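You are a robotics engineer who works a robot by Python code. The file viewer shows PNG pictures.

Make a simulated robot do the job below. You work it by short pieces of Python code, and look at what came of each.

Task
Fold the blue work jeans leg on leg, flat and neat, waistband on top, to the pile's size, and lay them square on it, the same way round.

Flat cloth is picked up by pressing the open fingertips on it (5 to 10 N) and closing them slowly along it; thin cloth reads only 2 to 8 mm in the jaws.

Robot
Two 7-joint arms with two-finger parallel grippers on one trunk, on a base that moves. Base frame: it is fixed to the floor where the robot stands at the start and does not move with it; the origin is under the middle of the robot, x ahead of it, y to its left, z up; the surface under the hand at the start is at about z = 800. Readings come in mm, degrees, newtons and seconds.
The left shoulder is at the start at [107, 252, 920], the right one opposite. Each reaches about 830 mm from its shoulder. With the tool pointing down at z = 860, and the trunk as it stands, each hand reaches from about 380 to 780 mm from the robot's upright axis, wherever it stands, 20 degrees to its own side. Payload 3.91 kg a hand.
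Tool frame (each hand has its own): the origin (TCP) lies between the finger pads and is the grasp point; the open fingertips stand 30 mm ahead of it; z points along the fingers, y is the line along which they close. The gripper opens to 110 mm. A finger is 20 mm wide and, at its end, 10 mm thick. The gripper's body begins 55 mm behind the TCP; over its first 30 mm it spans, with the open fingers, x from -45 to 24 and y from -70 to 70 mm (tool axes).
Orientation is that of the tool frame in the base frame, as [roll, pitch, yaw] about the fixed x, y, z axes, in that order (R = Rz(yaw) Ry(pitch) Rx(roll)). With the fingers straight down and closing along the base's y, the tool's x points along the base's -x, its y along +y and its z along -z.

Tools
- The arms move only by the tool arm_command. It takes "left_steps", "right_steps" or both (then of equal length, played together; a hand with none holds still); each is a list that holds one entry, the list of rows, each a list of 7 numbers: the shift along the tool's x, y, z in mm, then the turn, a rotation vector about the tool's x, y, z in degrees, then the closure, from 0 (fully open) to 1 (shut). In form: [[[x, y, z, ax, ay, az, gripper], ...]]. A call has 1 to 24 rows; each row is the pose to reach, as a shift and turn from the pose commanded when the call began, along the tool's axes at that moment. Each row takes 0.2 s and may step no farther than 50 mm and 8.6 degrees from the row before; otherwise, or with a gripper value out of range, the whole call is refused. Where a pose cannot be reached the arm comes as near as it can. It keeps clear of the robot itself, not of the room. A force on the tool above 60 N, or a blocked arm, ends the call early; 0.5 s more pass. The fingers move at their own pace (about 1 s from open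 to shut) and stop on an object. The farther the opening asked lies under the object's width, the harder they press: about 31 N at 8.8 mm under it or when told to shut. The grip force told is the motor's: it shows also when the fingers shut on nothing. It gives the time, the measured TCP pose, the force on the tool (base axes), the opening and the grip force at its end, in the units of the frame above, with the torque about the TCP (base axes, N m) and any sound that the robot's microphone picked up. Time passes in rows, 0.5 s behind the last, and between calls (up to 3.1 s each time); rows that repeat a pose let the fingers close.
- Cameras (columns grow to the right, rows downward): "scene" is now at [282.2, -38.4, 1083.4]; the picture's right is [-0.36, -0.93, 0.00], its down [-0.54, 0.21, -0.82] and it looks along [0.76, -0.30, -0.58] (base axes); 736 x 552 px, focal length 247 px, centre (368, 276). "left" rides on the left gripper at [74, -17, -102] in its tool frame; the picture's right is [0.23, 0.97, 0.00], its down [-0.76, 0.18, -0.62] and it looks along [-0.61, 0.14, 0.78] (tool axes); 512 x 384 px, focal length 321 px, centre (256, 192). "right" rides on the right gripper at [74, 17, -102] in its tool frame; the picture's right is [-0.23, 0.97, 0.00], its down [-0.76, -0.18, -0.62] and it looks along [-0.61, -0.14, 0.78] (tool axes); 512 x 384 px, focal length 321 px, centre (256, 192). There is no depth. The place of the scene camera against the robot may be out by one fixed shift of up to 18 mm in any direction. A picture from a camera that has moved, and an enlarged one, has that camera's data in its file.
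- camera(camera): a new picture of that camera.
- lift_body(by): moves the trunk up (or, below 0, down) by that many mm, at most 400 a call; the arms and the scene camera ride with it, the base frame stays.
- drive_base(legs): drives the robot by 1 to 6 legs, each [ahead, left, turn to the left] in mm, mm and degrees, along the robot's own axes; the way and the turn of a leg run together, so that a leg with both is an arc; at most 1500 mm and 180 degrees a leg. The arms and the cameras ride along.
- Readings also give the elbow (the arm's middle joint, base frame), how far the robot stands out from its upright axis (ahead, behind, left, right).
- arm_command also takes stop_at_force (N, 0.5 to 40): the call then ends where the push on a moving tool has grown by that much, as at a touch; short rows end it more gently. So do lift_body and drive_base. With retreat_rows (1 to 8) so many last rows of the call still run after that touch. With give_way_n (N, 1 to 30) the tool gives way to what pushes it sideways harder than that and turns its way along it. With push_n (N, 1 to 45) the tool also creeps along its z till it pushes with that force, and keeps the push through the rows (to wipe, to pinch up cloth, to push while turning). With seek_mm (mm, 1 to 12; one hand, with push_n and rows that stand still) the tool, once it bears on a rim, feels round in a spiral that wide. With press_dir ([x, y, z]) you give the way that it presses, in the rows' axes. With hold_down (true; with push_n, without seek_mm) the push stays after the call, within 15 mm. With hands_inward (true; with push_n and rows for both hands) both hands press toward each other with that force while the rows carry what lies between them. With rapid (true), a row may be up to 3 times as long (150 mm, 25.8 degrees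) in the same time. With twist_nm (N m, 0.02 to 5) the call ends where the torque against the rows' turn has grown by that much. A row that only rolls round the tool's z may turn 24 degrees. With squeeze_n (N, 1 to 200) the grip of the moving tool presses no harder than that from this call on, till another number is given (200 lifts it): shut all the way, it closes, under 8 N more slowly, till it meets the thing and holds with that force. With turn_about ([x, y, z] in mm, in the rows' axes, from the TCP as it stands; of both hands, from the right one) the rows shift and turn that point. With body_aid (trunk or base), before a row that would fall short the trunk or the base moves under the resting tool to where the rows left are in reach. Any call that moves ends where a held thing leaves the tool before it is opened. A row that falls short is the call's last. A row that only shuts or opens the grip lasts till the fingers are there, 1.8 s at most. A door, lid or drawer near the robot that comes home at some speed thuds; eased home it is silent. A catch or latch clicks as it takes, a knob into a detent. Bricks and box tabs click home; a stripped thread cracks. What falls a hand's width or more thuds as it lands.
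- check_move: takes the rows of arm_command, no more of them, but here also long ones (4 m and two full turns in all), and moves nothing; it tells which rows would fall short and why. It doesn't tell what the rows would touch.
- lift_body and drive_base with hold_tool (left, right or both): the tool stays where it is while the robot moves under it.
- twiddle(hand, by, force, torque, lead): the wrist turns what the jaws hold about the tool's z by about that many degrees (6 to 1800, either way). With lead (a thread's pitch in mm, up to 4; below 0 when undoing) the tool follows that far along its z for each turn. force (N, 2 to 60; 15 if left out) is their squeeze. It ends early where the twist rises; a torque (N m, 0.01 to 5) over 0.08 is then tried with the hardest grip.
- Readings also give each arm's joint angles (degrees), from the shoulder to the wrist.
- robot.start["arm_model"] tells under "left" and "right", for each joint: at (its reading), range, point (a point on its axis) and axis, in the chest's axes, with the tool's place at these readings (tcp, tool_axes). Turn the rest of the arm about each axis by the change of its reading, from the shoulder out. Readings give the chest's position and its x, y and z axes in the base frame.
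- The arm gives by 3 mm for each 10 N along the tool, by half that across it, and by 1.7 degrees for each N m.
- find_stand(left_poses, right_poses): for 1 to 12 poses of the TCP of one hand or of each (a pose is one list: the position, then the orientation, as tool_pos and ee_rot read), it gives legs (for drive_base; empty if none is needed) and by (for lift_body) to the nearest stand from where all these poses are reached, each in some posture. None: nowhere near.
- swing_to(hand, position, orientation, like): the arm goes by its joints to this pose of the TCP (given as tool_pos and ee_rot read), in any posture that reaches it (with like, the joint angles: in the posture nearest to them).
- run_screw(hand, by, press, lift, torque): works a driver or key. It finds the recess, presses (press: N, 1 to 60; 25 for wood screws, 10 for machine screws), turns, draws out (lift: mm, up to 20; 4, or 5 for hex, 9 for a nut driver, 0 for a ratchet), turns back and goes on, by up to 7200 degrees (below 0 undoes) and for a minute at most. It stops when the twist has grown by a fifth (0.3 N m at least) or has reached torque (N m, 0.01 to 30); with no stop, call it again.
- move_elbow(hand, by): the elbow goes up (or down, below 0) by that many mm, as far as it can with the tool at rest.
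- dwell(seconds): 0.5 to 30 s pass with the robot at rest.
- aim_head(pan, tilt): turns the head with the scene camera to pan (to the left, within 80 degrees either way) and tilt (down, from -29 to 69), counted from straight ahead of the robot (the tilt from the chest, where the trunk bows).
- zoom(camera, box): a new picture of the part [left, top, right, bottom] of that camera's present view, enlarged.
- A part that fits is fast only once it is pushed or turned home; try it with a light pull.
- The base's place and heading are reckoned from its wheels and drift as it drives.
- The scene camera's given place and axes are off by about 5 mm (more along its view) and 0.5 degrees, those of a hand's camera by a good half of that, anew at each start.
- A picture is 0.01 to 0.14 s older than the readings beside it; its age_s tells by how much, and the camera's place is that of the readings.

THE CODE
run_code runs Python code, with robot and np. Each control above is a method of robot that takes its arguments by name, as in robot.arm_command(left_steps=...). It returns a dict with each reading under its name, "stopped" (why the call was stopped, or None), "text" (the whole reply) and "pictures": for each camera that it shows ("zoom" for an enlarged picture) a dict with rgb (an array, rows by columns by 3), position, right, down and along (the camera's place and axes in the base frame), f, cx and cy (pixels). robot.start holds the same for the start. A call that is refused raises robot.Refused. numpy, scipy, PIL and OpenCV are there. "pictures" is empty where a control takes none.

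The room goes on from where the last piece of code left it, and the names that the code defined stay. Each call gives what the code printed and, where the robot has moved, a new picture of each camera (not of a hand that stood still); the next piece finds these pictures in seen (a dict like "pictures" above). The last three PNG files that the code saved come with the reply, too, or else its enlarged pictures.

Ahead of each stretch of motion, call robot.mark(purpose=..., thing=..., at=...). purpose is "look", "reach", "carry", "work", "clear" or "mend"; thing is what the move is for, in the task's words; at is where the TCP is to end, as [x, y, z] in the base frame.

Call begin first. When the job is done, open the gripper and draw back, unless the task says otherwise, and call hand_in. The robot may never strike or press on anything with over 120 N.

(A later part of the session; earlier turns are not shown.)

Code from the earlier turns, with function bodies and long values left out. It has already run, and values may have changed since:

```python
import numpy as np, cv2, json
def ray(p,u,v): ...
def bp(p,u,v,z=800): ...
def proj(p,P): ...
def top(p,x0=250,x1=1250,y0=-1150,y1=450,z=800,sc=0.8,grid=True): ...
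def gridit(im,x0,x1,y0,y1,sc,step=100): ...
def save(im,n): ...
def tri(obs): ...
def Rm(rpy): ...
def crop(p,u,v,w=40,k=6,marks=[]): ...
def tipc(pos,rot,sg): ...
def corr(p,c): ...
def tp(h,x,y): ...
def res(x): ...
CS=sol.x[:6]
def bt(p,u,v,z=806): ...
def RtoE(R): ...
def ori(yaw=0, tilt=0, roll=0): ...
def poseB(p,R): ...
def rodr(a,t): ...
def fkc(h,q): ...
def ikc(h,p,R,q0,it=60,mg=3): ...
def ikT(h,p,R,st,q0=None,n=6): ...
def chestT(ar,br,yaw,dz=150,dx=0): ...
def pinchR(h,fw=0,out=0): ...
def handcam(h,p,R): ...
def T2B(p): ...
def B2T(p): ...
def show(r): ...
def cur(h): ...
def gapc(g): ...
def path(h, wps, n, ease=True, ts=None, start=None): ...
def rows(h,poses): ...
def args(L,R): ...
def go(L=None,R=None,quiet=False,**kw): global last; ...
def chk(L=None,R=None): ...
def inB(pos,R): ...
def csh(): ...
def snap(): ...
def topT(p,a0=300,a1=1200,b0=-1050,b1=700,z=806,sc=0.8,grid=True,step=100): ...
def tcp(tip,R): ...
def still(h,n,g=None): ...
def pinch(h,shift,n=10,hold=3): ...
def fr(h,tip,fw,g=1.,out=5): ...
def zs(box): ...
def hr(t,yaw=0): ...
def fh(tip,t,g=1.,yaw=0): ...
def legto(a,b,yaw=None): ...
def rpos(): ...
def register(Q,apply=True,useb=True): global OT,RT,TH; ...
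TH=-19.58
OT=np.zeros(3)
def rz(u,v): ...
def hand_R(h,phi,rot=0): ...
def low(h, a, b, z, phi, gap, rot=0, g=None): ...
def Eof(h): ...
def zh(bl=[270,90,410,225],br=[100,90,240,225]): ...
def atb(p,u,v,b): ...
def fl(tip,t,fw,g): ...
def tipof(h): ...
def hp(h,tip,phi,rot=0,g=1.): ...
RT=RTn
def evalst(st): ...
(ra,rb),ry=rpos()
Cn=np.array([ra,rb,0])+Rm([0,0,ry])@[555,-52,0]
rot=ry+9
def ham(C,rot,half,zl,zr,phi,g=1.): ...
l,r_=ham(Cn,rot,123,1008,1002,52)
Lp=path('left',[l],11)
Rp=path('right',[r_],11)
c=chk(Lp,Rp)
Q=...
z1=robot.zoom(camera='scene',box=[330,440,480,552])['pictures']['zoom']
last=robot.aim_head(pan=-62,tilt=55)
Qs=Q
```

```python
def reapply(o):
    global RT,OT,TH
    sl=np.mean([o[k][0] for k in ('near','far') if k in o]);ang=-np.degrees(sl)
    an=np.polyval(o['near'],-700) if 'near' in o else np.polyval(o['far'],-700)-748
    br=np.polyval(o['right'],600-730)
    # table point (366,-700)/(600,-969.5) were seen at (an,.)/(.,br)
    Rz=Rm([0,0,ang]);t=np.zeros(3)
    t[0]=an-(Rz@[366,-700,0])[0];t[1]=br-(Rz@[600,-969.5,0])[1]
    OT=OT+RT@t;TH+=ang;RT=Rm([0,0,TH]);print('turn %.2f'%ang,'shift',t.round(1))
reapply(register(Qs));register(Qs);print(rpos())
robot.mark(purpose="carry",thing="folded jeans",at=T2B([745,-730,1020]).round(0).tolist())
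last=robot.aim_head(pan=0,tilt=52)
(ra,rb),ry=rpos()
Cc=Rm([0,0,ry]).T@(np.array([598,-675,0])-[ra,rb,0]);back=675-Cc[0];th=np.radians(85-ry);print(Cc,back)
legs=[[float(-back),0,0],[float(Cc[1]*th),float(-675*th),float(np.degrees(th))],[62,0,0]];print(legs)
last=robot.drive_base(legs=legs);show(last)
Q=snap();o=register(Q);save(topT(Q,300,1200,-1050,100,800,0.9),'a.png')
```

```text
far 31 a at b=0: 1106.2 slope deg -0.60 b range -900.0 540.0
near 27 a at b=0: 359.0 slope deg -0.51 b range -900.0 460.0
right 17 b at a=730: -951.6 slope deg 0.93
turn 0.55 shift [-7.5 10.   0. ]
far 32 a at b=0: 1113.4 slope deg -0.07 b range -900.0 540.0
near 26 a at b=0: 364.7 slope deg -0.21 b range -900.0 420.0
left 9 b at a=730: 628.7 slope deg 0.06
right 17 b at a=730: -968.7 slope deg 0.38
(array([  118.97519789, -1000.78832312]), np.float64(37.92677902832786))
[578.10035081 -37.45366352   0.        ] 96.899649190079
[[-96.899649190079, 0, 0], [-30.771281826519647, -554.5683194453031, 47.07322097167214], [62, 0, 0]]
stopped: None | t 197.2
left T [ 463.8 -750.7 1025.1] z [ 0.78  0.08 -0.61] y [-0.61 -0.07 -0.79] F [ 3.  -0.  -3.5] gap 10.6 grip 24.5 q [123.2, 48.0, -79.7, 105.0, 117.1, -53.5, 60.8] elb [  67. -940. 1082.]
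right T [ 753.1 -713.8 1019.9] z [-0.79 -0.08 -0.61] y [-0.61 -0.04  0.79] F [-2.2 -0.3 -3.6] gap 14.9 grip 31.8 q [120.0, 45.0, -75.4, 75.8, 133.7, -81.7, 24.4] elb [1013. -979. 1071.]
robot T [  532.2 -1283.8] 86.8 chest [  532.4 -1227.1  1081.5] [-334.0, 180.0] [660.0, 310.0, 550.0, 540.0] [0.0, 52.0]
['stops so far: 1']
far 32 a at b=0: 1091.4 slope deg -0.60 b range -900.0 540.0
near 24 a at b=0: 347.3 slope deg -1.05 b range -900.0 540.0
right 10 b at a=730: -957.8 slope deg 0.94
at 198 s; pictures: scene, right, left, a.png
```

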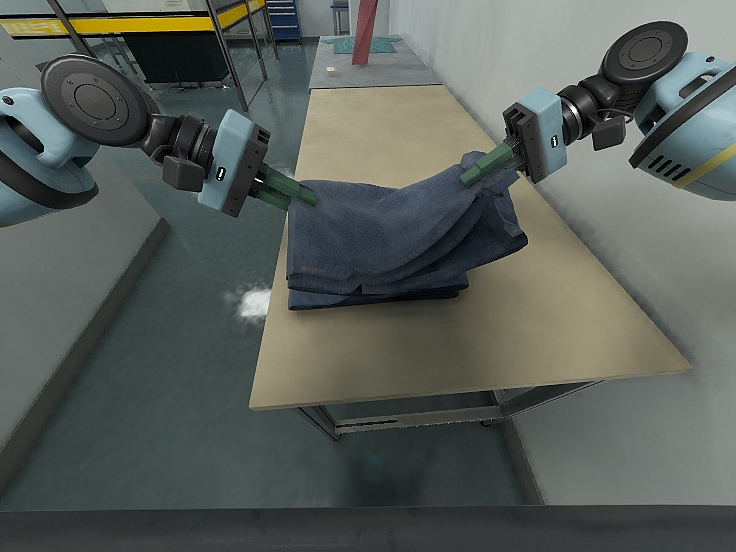

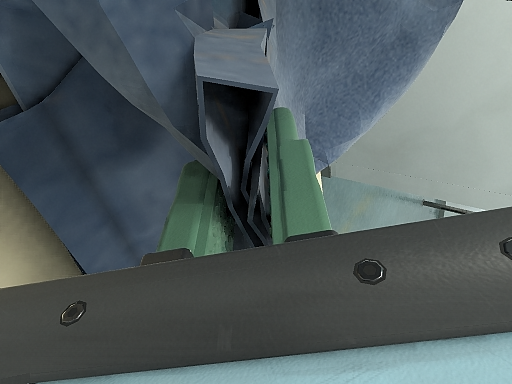

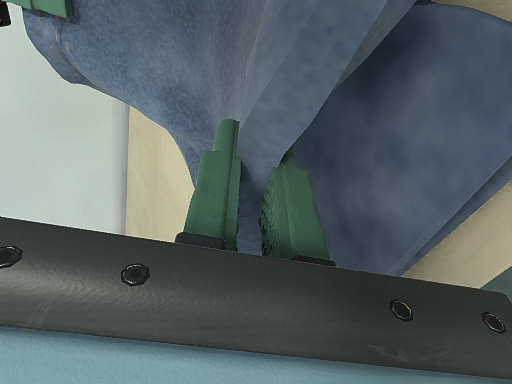

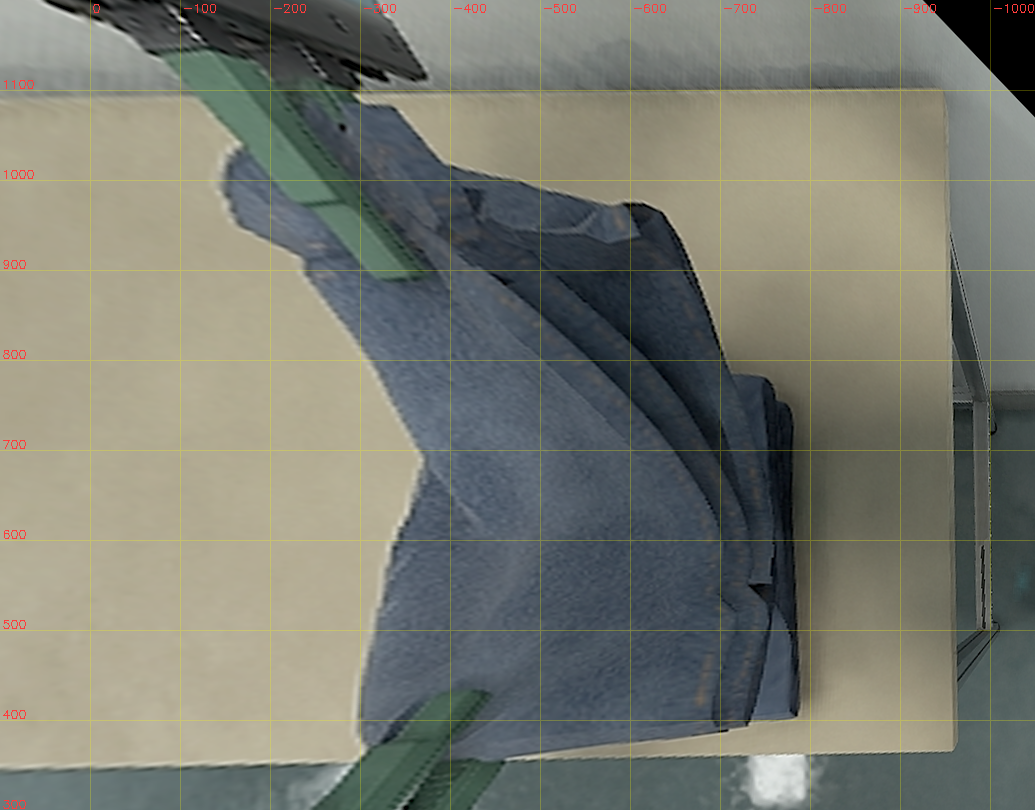

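```python
reapply(o);register(Q);show(last)
HL=robot.camera(camera='left')['pictures']['left'];HR=robot.camera(camera='right')['pictures']['right']
Z=zs([260,150,540,360])
save(np.hstack([topT(p_,380,850,-860,-480,846,1.5,step=20) for p_ in (Z,HL,HR)]),'a.png');save(Z['rgb'],'z.png')
print(tipof('left'),tipof('right'))
```

```text
turn 0.83 shift [-15.9   0.8   0. ]
far 31 a at b=0: 1108.1 slope deg 0.27 b range -900.0 540.0
near 24 a at b=0: 363.1 slope deg -0.25 b range -900.0 540.0
right 10 b at a=730: -969.3 slope deg 0.07
stopped: None | t 197.2
left T [ 468.8 -758.4 1025.1] z [ 0.79  0.07 -0.61] y [-0.61 -0.06 -0.79] F [ 3.  -0.1 -3.5] gap 10.6 grip 24.5 q [123.2, 48.0, -79.7, 105.0, 117.1, -53.5, 60.8] elb [  69. -942. 1082.]
right T [ 758.7 -725.6 1019.9] z [-0.79 -0.07 -0.61] y [-0.61 -0.03  0.79] F [-2.2 -0.3 -3.6] gap 14.9 grip 31.8 q [120.0, 45.0, -75.4, 75.8, 133.7, -81.7, 24.4] elb [1015. -995. 1071.]
robot T [  529.6 -1292.4] 86.0 chest [  530.6 -1235.7  1081.5] [-334.0, 180.0] [660.0, 310.0, 550.0, 540.0] [0.0, 52.0]
['stops so far: 1']
[ 492.40164017 -756.26955135 1006.67147207] [ 735.04318163 -727.71246791 1001.55645207]
at 201 s; pictures: a.png, z.png
```

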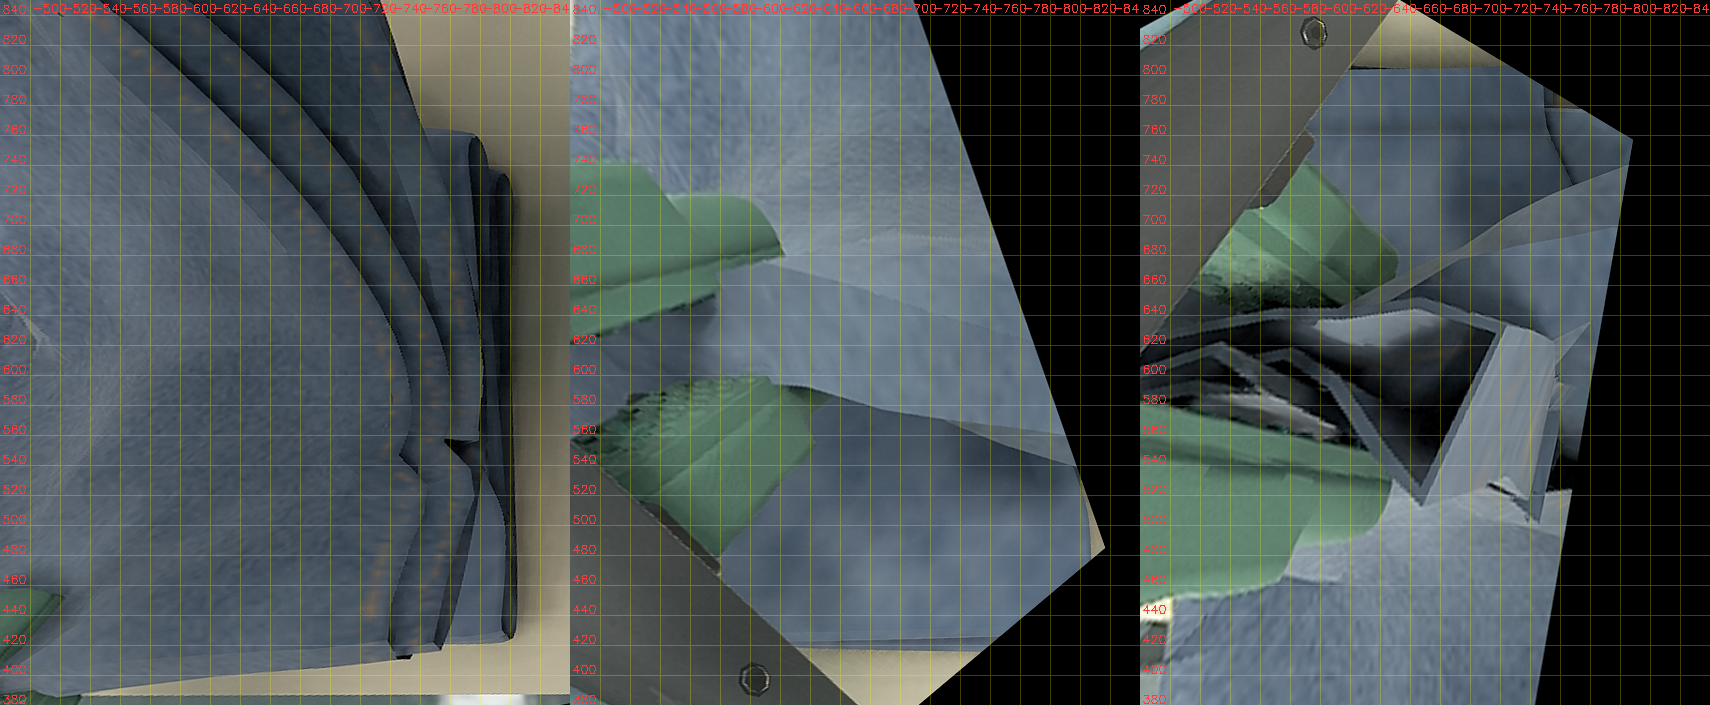

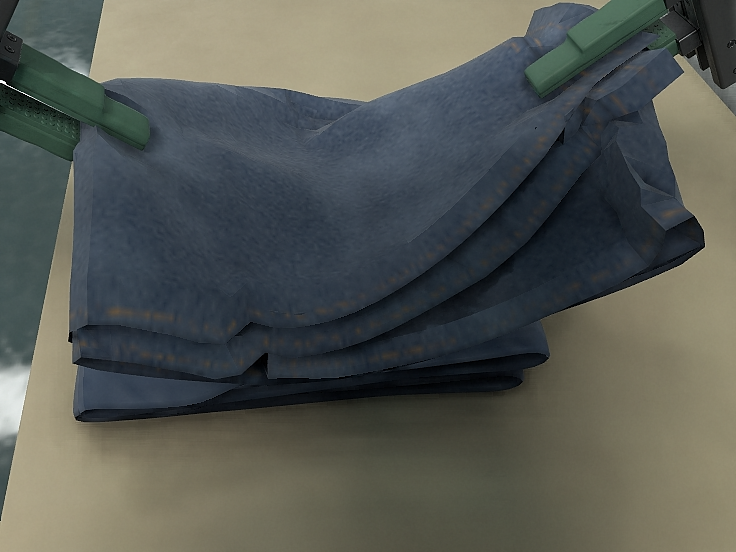

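```python
robot.mark(purpose="carry",thing="folded jeans",at=T2B([768,-674,886]).round(0).tolist())
Lp=path('left',[hp('left',[480,-686,1000],52,90.5),hp('left',[479,-680,950],54,90)],14)
Rp=path('right',[hp('right',[726,-678,994],52,90.5),hp('right',[727,-674,944],54,90)],14)
c=chk(Lp,Rp)
if 'every row' in c['text']:
    go(Lp,Rp)
    Z=zs([250,150,530,360]);save(Z['rgb'],'z.png');save(topT(Z,380,850,-860,-480,860,1.7,step=20),'a.png')
```

```text
every row is in reach
stopped: None | t 204.1
left T [ 455.2 -679.7  966.8] z [ 0.81 -0.   -0.59] y [-0.59 -0.   -0.81] F [ 3.  -0.1 -3.3] gap 10.6 grip 24.5 q [114.2, 39.9, -76.5, 82.0, 123.9, -61.1, 36.7] elb [ 108. -917. 1042.]
right T [ 750.9 -673.3  961. ] z [-0.81  0.   -0.58] y [-0.58  0.    0.81] F [-2.5 -0.1 -3.6] gap 14.9 grip 31.0 q [114.5, 38.3, -75.5, 64.0, 131.5, -77.4, 17.8] elb [ 985. -970. 1043.]
robot T [  529.6 -1292.2] 86.0 chest [  530.7 -1234.9  1081.4] [-334.0, 180.0] [690.0, 310.0, 520.0, 510.0] [0.0, 52.0]
["left joints allow a turn about the tool's z of: [210.0, -160.0]", "right joints allow a turn about the tool's z of: [170.0, -190.0]", 'stops so far: 1']
at 205 s; pictures: scene, right, left, z.png, a.png
```

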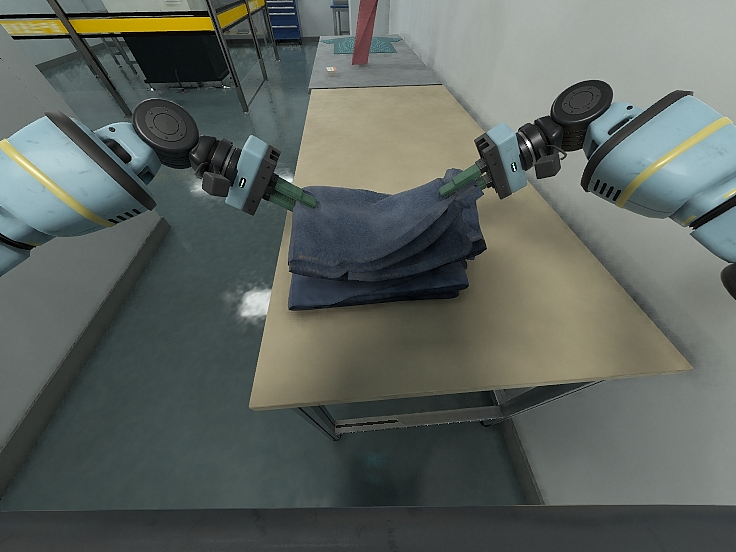

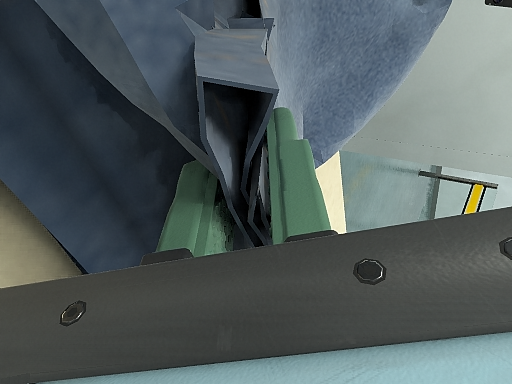

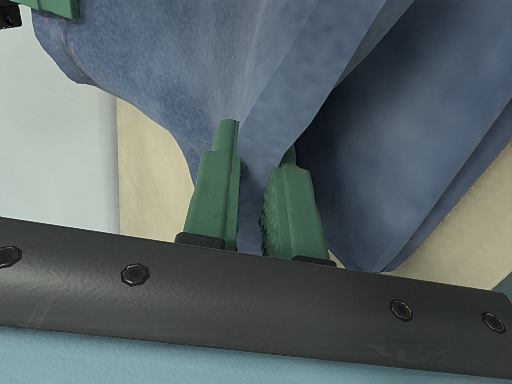

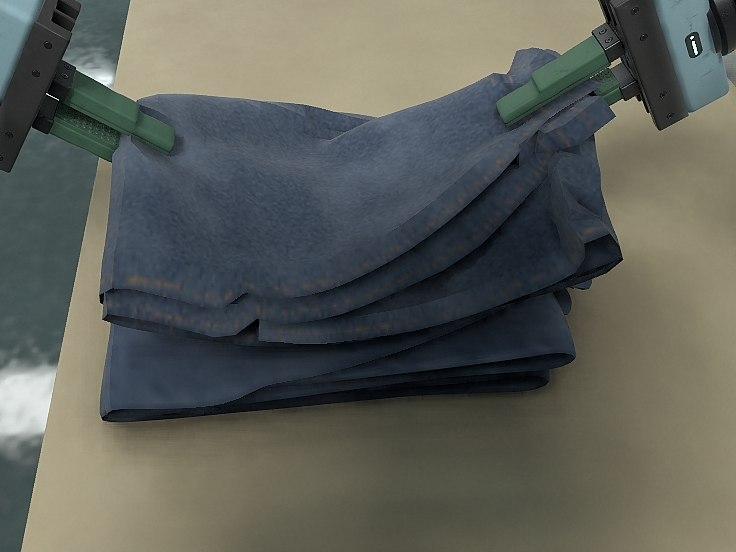

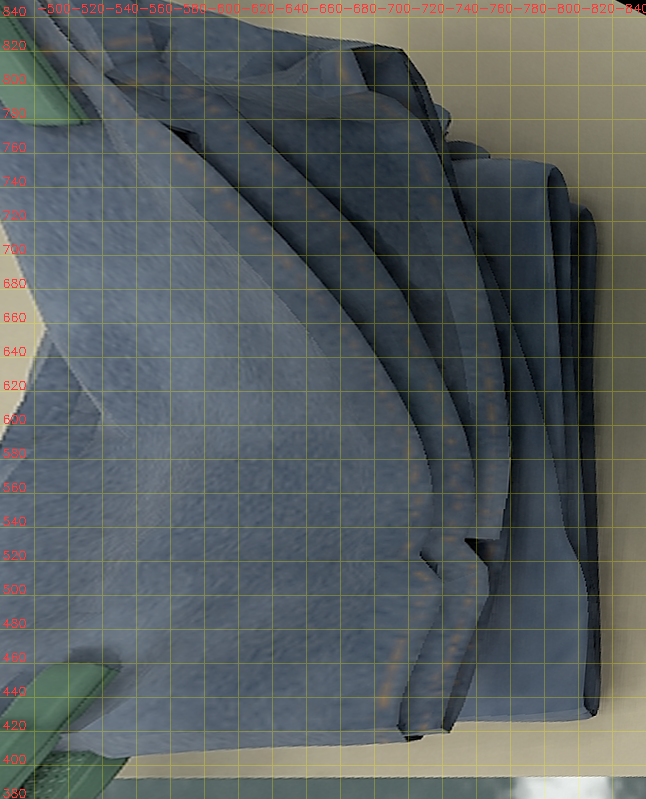

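```python
Lp=path('left',[hp('left',[476,-680,915],60,90),hp('left',[466,-680,884],70,90)],11)
Rp=path('right',[hp('right',[730,-674,909],60,90),hp('right',[739,-674,879],70,90)],11)
c=chk(Lp,Rp)
if 'every row' in c['text']:
    go(Lp,Rp)
    Z=zs([240,170,520,380]);save(Z['rgb'],'z.png');save(topT(Z,380,850,-860,-480,865,1.7,step=20),'a.png')
```

```text
every row is in reach
stopped: None | t 207.8
left T [ 438.9 -679.5  895.6] z [ 0.94 -0.   -0.34] y [-0.34  0.   -0.94] F [ 3.6 -0.4 -0.1] gap 10.6 grip 24.2 q [96.4, 41.4, -68.1, 78.3, 136.2, -55.8, 14.9] elb [  98. -941.  967.]
right T [ 767.4 -674.2  891. ] z [-0.94 -0.   -0.34] y [-0.34 -0.01  0.94] F [-1.6  0.5  0.5] gap 14.9 grip 31.0 q [100.4, 36.7, -67.5, 54.6, 140.8, -78.9, 1.3] elb [ 977. -980.  979.]
robot T [  529.6 -1292.2] 86.0 chest [  530.6 -1235.4  1081.6] [-334.0, 180.0] [690.0, 310.0, 530.0, 500.0] [0.0, 52.0]
["left joints allow a turn about the tool's z of: [200.0, -170.0]", "right joints allow a turn about the tool's z of: [180.0, -180.0]", 'stops so far: 1']
at 208 s; pictures: scene, right, left, z.png, a.png
```

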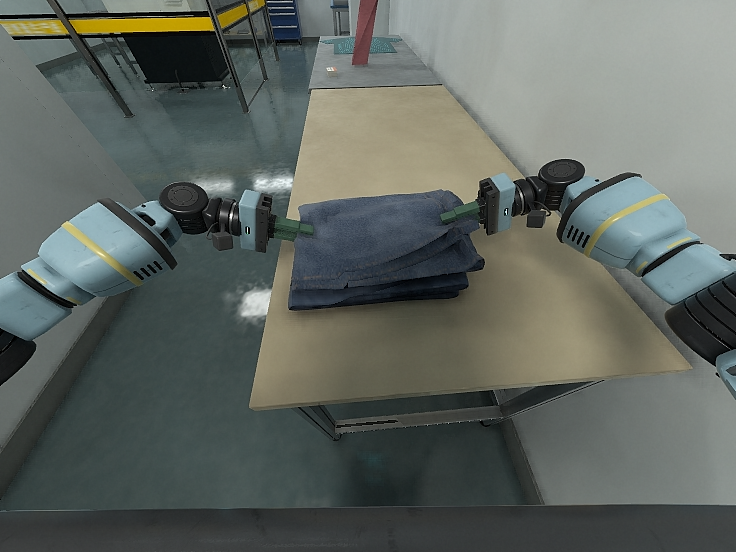

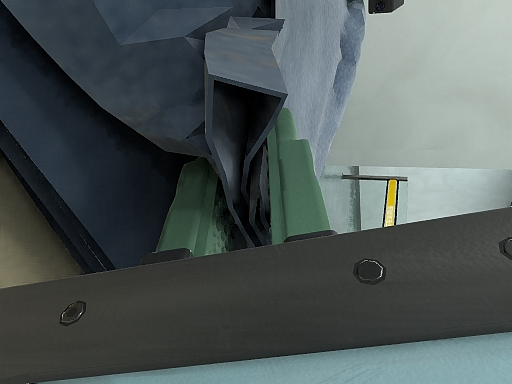

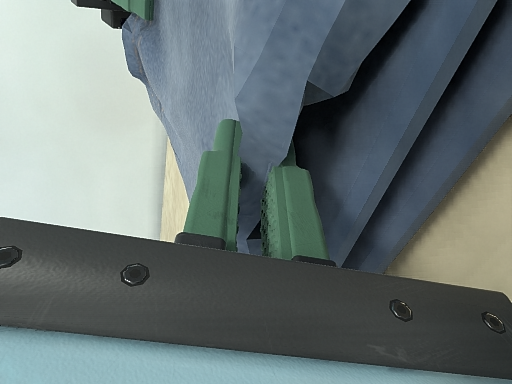

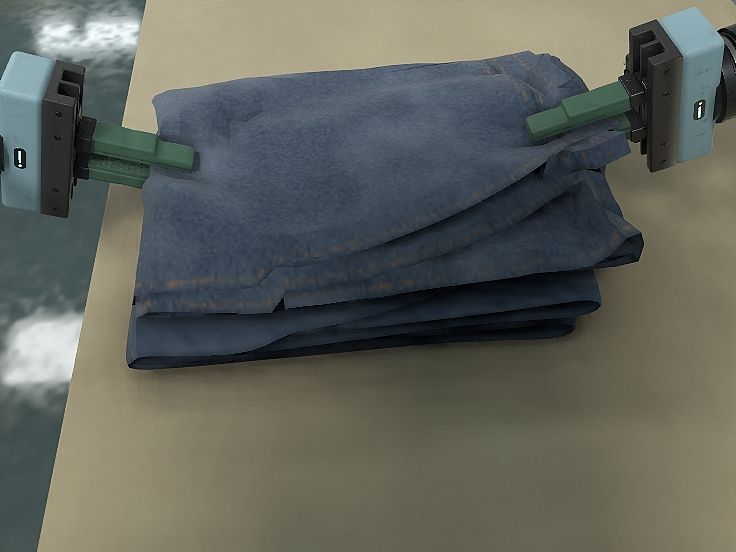

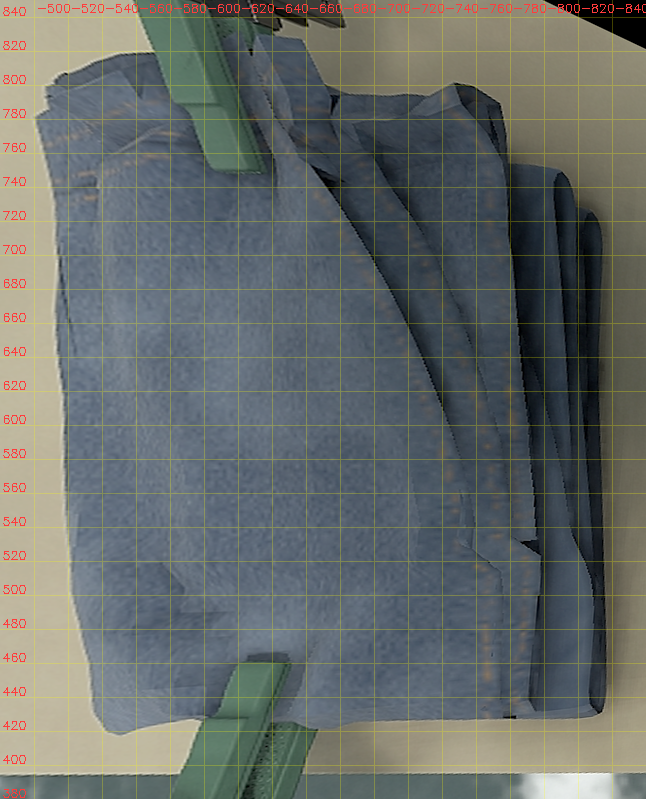

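```python
EL=Eof('left');ER=Eof('right');print(EL,ER)
robot.mark(purpose="clear",thing="folded jeans",at=T2B([850,-674,915]).round(0).tolist())
Lp=path('left',[low('left',EL[0],EL[1],EL[2]-5,72,40,90),low('left',EL[0]-62,EL[1],EL[2]-6,72,44,90),low('left',EL[0]-85,EL[1],EL[2]+18,66,44,90)],16,ts=[0.25,0.78,1])
Rp=path('right',[low('right',ER[0],ER[1],ER[2]-4,72,48,90),low('right',ER[0]+72,ER[1],ER[2]-5,72,52,90),low('right',ER[0]+92,ER[1],ER[2]+18,66,52,90)],16,ts=[0.25,0.78,1])
c=chk(Lp,Rp)
if 'every row' in c['text']:
    go(Lp,Rp)
```

```text
[ 464.63610345 -679.5327038   878.56943278] [ 742.44727923 -674.2840551   871.81588536]
every row is in reach
stopped: None | t 211.3
left T [ 361.  -680.1  930. ] z [ 0.91  0.   -0.4 ] y [-0.4   0.   -0.91] F [ 1.2 -0.2 -1. ] gap 43.2 grip 0.1 q [99.8, 49.5, -66.2, 78.7, 136.3, -64.7, 16.5] elb [  61. -962.  994.]
right T [ 850.2 -675.2  926.5] z [-0.91  0.   -0.41] y [-0.41  0.    0.91] F [-0.4 -0.1 -0.2] gap 51.6 grip 0.1 q [106.1, 39.9, -67.1, 45.6, 138.8, -90.6, 0.5] elb [ 992. -983. 1009.]
robot T [  529.6 -1292.2] 86.0 chest [  530.5 -1235.7  1081.9] [-334.0, 180.0] [690.0, 310.0, 560.0, 530.0] [0.0, 52.0]
["left joints allow a turn about the tool's z of: [200.0, -170.0]", "right joints allow a turn about the tool's z of: [180.0, -180.0]", 'stops so far: 1']
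at 211 s; pictures: scene, right, left
```

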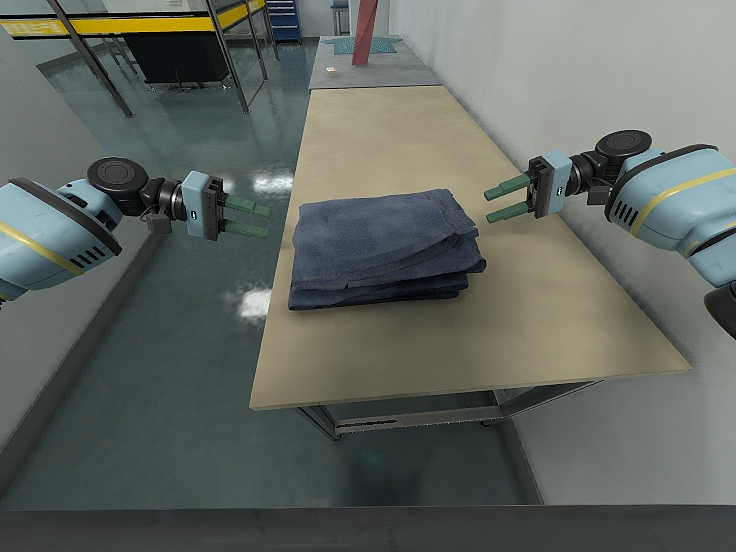

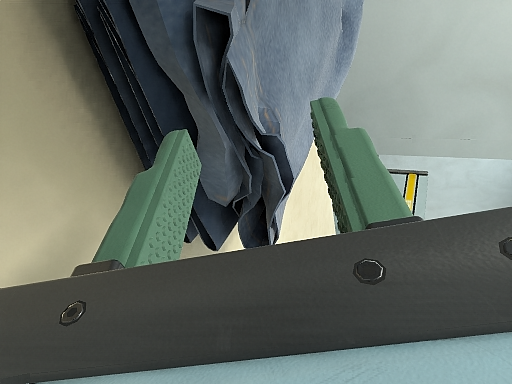

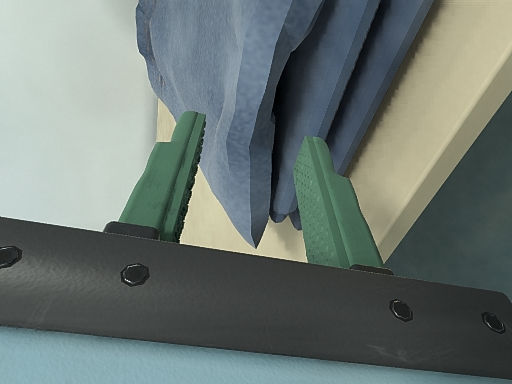

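```python
Z=zs([270,165,510,345]);save(Z['rgb'],'z.png')
ZL=robot.zoom(camera='left',box=[90,0,450,270])['pictures']['zoom'];ZR=robot.zoom(camera='right',box=[60,0,420,270])['pictures']['zoom']
def up2(p): return cv2.resize(np.clip((p['rgb']/255.)**0.7*255,0,255).astype('u1'),None,fx=1.75,fy=1.75,interpolation=cv2.INTER_CUBIC)
save(np.hstack([up2(ZL),up2(ZR)]),'h.png');print(ZL['rgb'].shape)
save(topT(Z,380,850,-860,-480,872,1.7,step=20),'a.png')
```

```text
(384, 512, 3)
at 211 s; pictures: z.png, h.png, a.png
```

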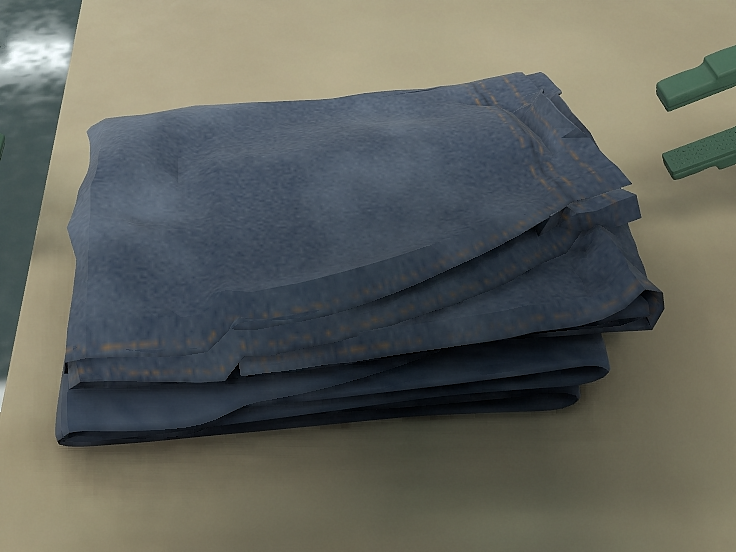

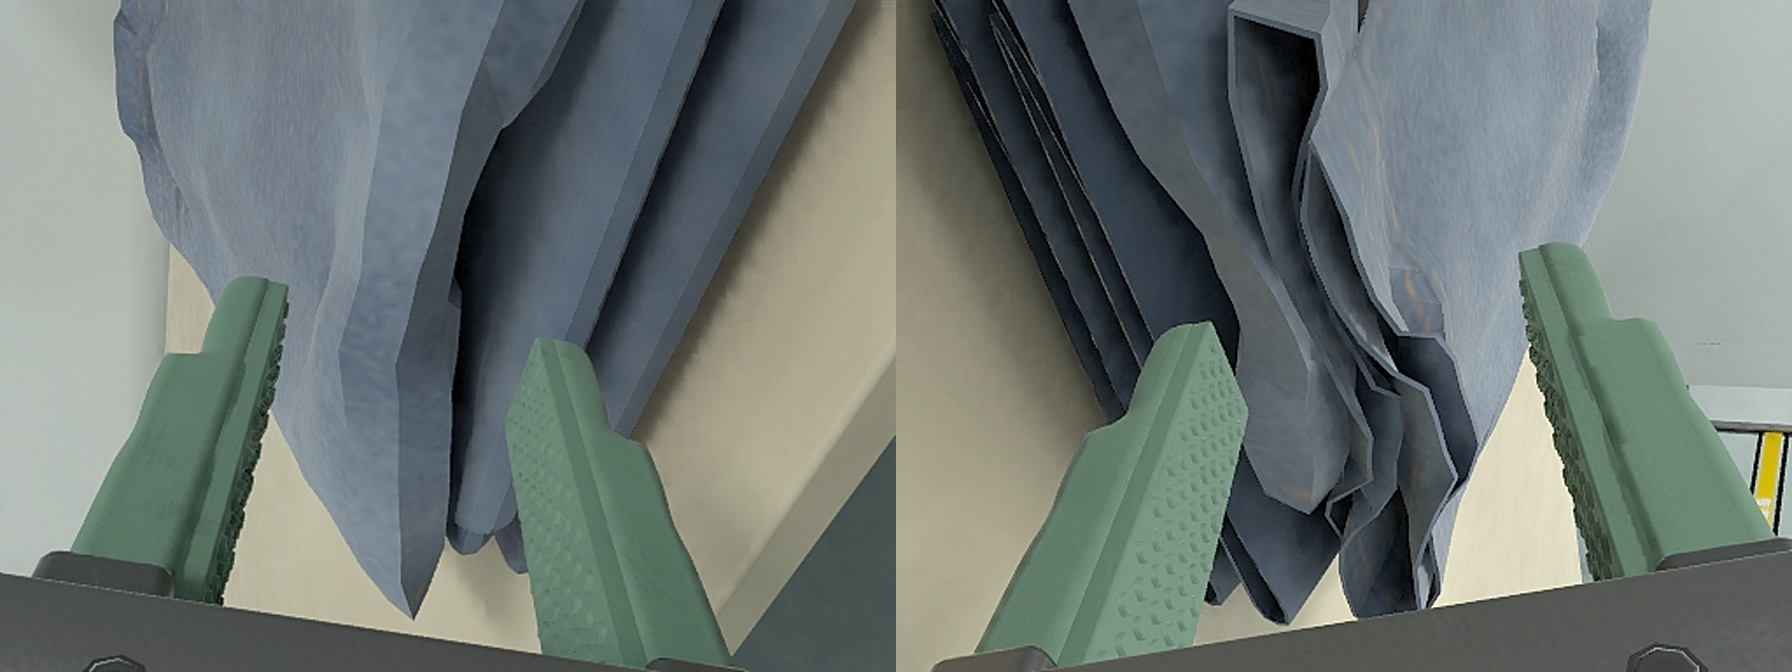

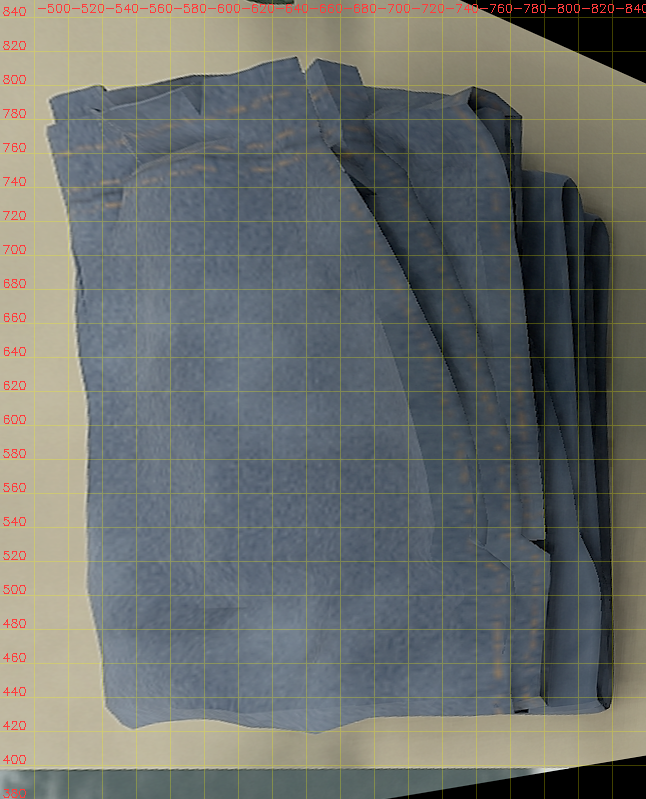

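```python
L_=lambda u,v:(ZL,u/1.75,v/1.75);R_=lambda u,v:(ZR,(u-896)/1.75,v/1.75)
for nm,obs in {'top waistband corner':[(Z,632,183),R_(1310,145)],'lower waistband corner top':[(Z,636,194),R_(1320,35)],'lower wb corner bottom':[(Z,641,218),R_(1228,10)],
 'foldA far corner':[(Z,88,130),L_(412,618)],'wb centre fold':[(Z,540,73),R_(1395,615)],'wb raised':[(Z,541,92),R_(1478,450)],'foldA bulge':[(Z,68,226),L_(465,105)],
 'wb top L/R':[L_(118,20),R_(1310,145)]}.items():
    X,e=tri(obs);print(nm,B2T(X).round(0),e)
def atz(o,z): return bt(o[0],o[1],o[2],z).tolist()
print('pile foldA far corner top',[atz(L_(470,550),z) for z in (835,845)],'lower',[atz(L_(515,570),z) for z in (810,818)])
print('pile wb corner',[atz(R_(1275,620),z) for z in (836,844)],'lower',[atz(R_(1212,603),z) for z in (810,816)])
print('mine hip',[bt(Z,*q,z).tolist() for q,z in (((75,389),858),((235,380),858),((652,330),855),((662,295),872))])
print('pile',[bt(Z,*q,z).tolist() for q,z in (((60,440),835),((610,368),838),((578,400),810))])
```

```text
top waistband corner [ 794. -699.  900.] [array([ 3.2, 13.7]), array([22. , 14.9])]
lower waistband corner top [ 788. -717.  906.] [array([ 4.2, 14.6]), array([24.3, 18. ])]
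lower wb corner bottom [ 795. -724.  892.] [array([ 5.8, 14.4]), array([26.4, 20.1])]
foldA far corner [ 422. -554.  871.] [array([-0.3, -1.1]), array([ 1.2, -0.8])]
wb centre fold [ 782. -534.  874.] [array([-1.5, 13.6]), array([14.3,  8.8])]
wb raised [ 759. -596.  904.] [array([-0.9,  8.5]), array([9.4, 5.7])]
foldA bulge [ 431. -709.  902.] [array([-1.6, 12.3]), array([-18.1,  11.7])]
wb top L/R [ 771. -673.  899.] [array([ 20.4, -30.5]), array([57.8, 57. ])]
pile foldA far corner top [[449.0, -552.0, 835.0], [437.0, -566.0, 845.0]] lower [[447.0, -538.0, 810.0], [439.0, -548.0, 818.0]]
pile wb corner [[807.0, -558.0, 836.0], [814.0, -568.0, 844.0]] lower [[806.0, -560.0, 810.0], [811.0, -566.0, 816.0]]
mine hip [[434.0, -792.0, 858.0], [529.0, -793.0, 858.0], [793.0, -774.0, 855.0], [798.0, -760.0, 872.0]]
pile [[422.0, -812.0, 835.0], [766.0, -789.0, 838.0], [752.0, -794.0, 810.0]]
at 211 s; pictures: none, as the robot has not moved
```

```python
ims=[]
for h,box in (('left',[215,185,295,245]),('right',[465,170,545,230])):
    p=robot.zoom(camera='scene',box=box)['pictures']['zoom'];im=p['rgb'].copy()
    g=last[h+'_finger_gap']/2+2;R=Rm(last[h+'_ee_rot']);P=np.array([np.array(last[h+'_tool_pos'])+R@[x,sg*g,30] for sg in(-1,1) for x in(-10,10)])
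    for c_,col in ((csh(),(255,0,0)),(CS,(255,255,0))):
        for u in proj(corr(p,c_),P)[0]: cv2.circle(im,(int(u[0]),int(u[1])),4,col,-1)
    ims.append(im)
save(np.hstack(ims),'a.png')
```

```text
at 211 s; pictures: a.png
```

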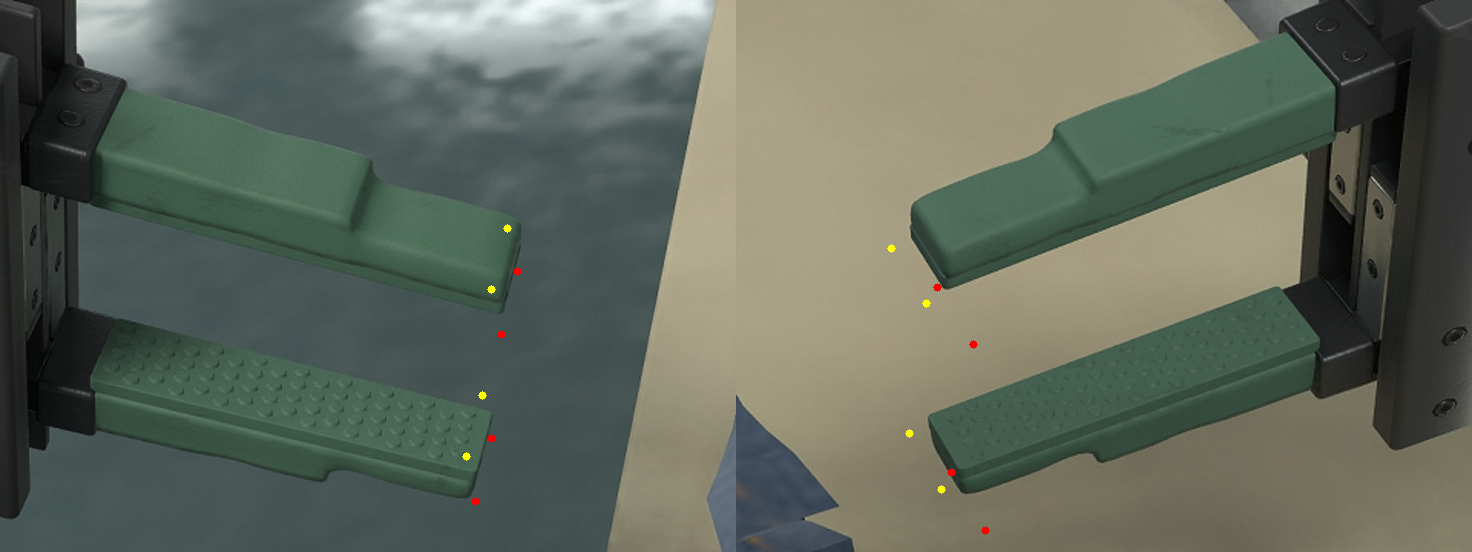

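```python
def ata(o,a):
    p,u,v=o;c=B2T(p['position']);d=RT.T@ray(p,u,v);return (c+d*(a-c[0])/d[0]).round(0).tolist()
print('foldA lower edge',[[ata(L_(*q),a) for a in (425,440)] for q in ((503,128),(465,215),(455,285),(447,450))])
print('foldA extreme',[ata(L_(*q),420) for q in ((465,105),(435,220),(400,360))])
print('foldA top',[ata(L_(*q),435) for q in ((385,95),(360,255),(340,350))])
print('pile near edge',[ata(L_(*q),428) for q in ((720,0),(650,170),(585,335))])
print('foldB lower',[[ata(R_(*q),a) for a in (795,780)] for q in ((1140,155),(1205,235),(1238,330),(1240,450))])
print('pile far edge',[ata(R_(*q),803) for q in ((1000,20),(1085,195),(1145,335))])
print('wb top',[ata(R_(*q),795) for q in ((1310,145),(1350,275),(1440,335))])
print(Eof('left'),Eof('right'))
```

```text
foldA lower edge [[[425.0, -712.0, 889.0], [440.0, -708.0, 879.0]], [[425.0, -693.0, 892.0], [440.0, -687.0, 883.0]], [[425.0, -676.0, 890.0], [440.0, -668.0, 880.0]], [[425.0, -624.0, 877.0], [440.0, -611.0, 866.0]]]
foldA extreme [[420.0, -717.0, 902.0], [420.0, -693.0, 902.0], [420.0, -658.0, 902.0]]
foldA top [[435.0, -713.0, 912.0], [435.0, -678.0, 911.0], [435.0, -652.0, 911.0]]
pile near edge [[428.0, -742.0, 842.0], [428.0, -706.0, 843.0], [428.0, -659.0, 842.0]]
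foldB lower [[[795.0, -708.0, 849.0], [780.0, -703.0, 835.0]], [[795.0, -688.0, 859.0], [780.0, -682.0, 846.0]], [[795.0, -663.0, 858.0], [780.0, -654.0, 844.0]], [[795.0, -622.0, 841.0], [780.0, -609.0, 826.0]]]
pile far edge [[803.0, -739.0, 836.0], [803.0, -703.0, 836.0], [803.0, -666.0, 834.0]]
wb top [[795.0, -706.0, 894.0], [795.0, -677.0, 894.0], [795.0, -662.0, 913.0]]
[ 378.88561657 -679.8750281   896.30079826] [ 834.05612002 -675.20018678  888.92954966]
at 211 s; pictures: none, as the robot has not moved
```

```python
robot.mark(purpose="mend",thing="folded jeans",at=T2B([765,-675,900]).round(0).tolist())
Lp=path('left',[low('left',402,-682,871,72,62,90),low('left',464,-682,869,72,62,90)],10)
Rp=path('right',[low('right',818,-675,857,73,70,90),low('right',750,-675,859,73,70,90)],10)
c=chk(Lp,Rp)
if 'every row' in c['text']:
    go(Lp,Rp);print(Eof('left'),Eof('right'))
    Z2=zs([270,165,510,345]);save(Z2['rgb'],'z.png')
```

```text
every row is in reach
stopped: None | t 213.7
left T [ 445.  -682.7  909.1] z [ 0.95  0.   -0.32] y [-0.32 -0.01 -0.95] F [ 0.9 -0.2 -0.8] gap 62.2 grip 0.0 q [96.7, 41.6, -67.3, 80.0, 136.7, -54.8, 16.5] elb [  97. -942.  968.]
right T [ 768.5 -674.8  902.9] z [-0.95 -0.   -0.3 ] y [-0.3   0.    0.95] F [ 0.7 -0.4  0.2] gap 70.6 grip 0.0 q [99.2, 36.7, -64.0, 54.9, 141.0, -80.0, 2.6] elb [ 978. -981.  975.]
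robot T [  529.6 -1292.1] 86.0 chest [  530.4 -1235.4  1081.4] [-334.0, 180.0] [690.0, 310.0, 530.0, 500.0] [0.0, 52.0]
["left joints allow a turn about the tool's z of: [200.0, -170.0]", "right joints allow a turn about the tool's z of: [180.0, -180.0]", 'stops so far: 1']
[ 463.02275182 -682.92102096  868.22329324] [ 751.03593039 -674.98028383  858.33588348]
at 214 s; pictures: scene, right, left, z.png
```

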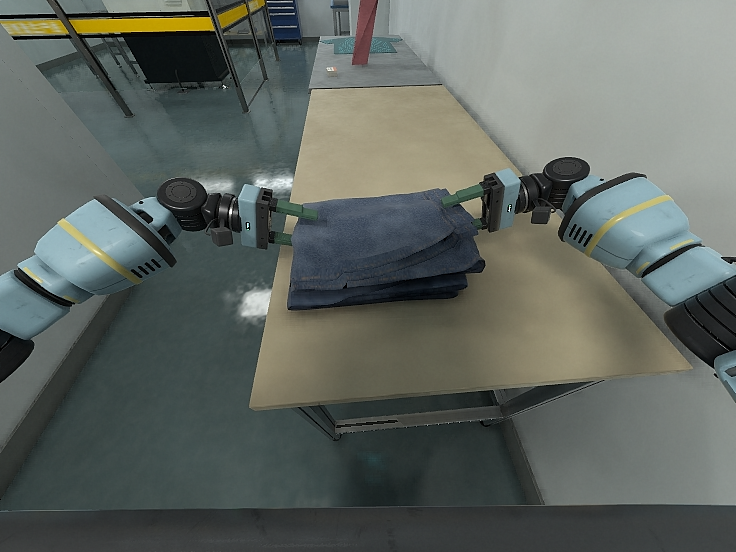

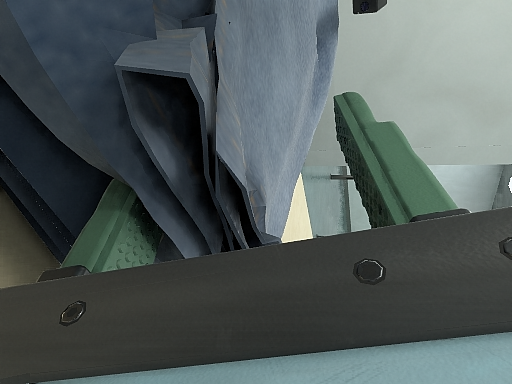

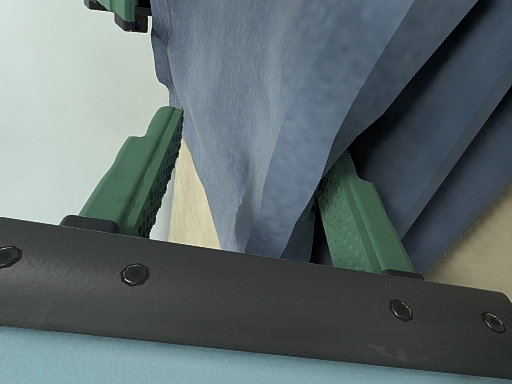

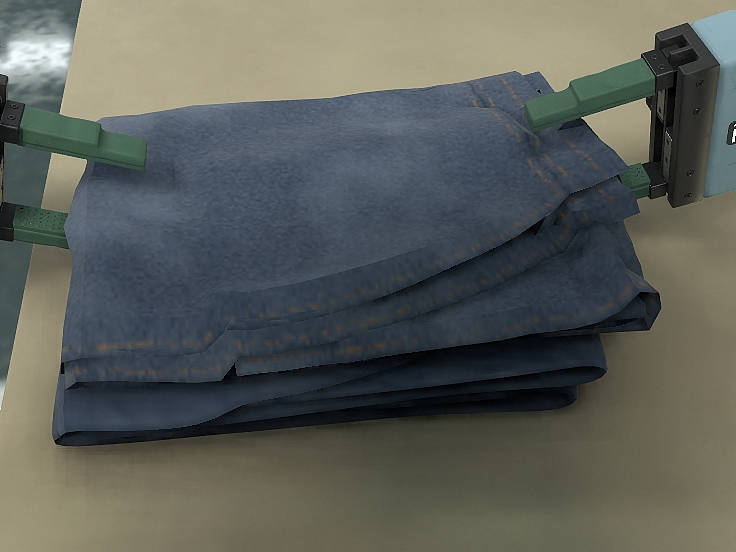

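```python
EL=Eof('left');ER=Eof('right');Lp=[];Rp=[]
for i in range(1,11):
    u=min(1,i/7)
    gl=62+(11-62)*u;gr=70.6+(15-70.6)*u
    Lp.append(low('left',EL[0],EL[1],EL[2]+14*u,72-4*u,gl,90,g=(gapc(gl) if i<7 else 1.)))
    Rp.append(low('right',ER[0],ER[1],ER[2]+16*u,73-5*u,gr,90,g=(gapc(gr) if i<7 else 1.)))
go(Lp,Rp);TL=tipof('left');TR=tipof('right');print(TL,TR)
if last['left_finger_gap']>6 and last['right_finger_gap']>11:
    robot.mark(purpose="mend",thing="folded jeans",at=T2B([775,-692,885]).round(0).tolist())
    Lp=path('left',[hp('left',TL+[7,-2,50],60,90),hp('left',TL+[7,-17,50],60,90),hp('left',[TL[0],TL[1]-19,880],72,90)],17)
    Rp=path('right',[hp('right',TR+[-7,-2,50],60,90),hp('right',TR+[-7,-15,50],60,90),hp('right',[TR[0],TR[1]-17,874],72,90)],17)
    go(Lp,Rp)
    Z2=zs([270,165,510,345]);save(Z2['rgb'],'z.png')
```

```text
stopped: None | t 215.8
left T [ 439.9 -682.1  900.5] z [ 0.93  0.   -0.37] y [-0.37  0.01 -0.93] F [ 4. -0. -1.] gap 9.2 grip 30.7 q [97.6, 42.0, -68.6, 80.0, 134.0, -55.4, 17.4] elb [  95. -941.  972.]
right T [ 774.1 -674.8  894.4] z [-0.93 -0.   -0.37] y [-0.37 -0.    0.93] F [-2.8 -0.3  0. ] gap 15.1 grip 30.9 q [100.0, 37.3, -65.2, 55.5, 137.8, -79.7, 3.1] elb [ 980. -982.  979.]
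robot T [  529.6 -1292.2] 86.0 chest [  530.5 -1235.4  1081.5] [-334.0, 180.0] [690.0, 310.0, 530.0, 500.0] [0.0, 52.0]
['left_mean force: [3.62, -1.27, -0.9]', 'right_mean force: [-2.88, 0.61, -0.06]', "left joints allow a turn about the tool's z of: [200.0, -170.0]", "right joints allow a turn about the tool's z of: [180.0, -180.0]", 'stops so far: 1']
[ 467.74547452 -682.08797084  889.45653255] [ 746.21235372 -674.85902473  883.3563307 ]
stopped: None | t 219.9
left T [ 439.  -701.4  890.9] z [ 0.95 -0.   -0.31] y [-0.31 -0.   -0.95] F [ 3.5 -0.2 -0.1] gap 9.1 grip 30.3 q [93.5, 44.2, -67.2, 84.1, 136.8, -52.9, 14.9] elb [  84. -955.  959.]
right T [ 775.3 -691.9  883.6] z [-0.95  0.   -0.31] y [-0.31 -0.    0.95] F [-2.3 -0.   0.2] gap 15.0 grip 31.1 q [94.7, 39.6, -60.9, 60.4, 138.4, -78.3, 2.7] elb [ 991. -999.  960.]
robot T [  529.6 -1292.1] 86.0 chest [  530.5 -1235.5  1081.5] [-334.0, 180.0] [670.0, 310.0, 540.0, 520.0] [0.0, 52.0]
["left joints allow a turn about the tool's z of: [200.0, -170.0]", "right joints allow a turn about the tool's z of: [180.0, -180.0]", 'stops so far: 1']
at 220 s; pictures: scene, right, left, z.png
```

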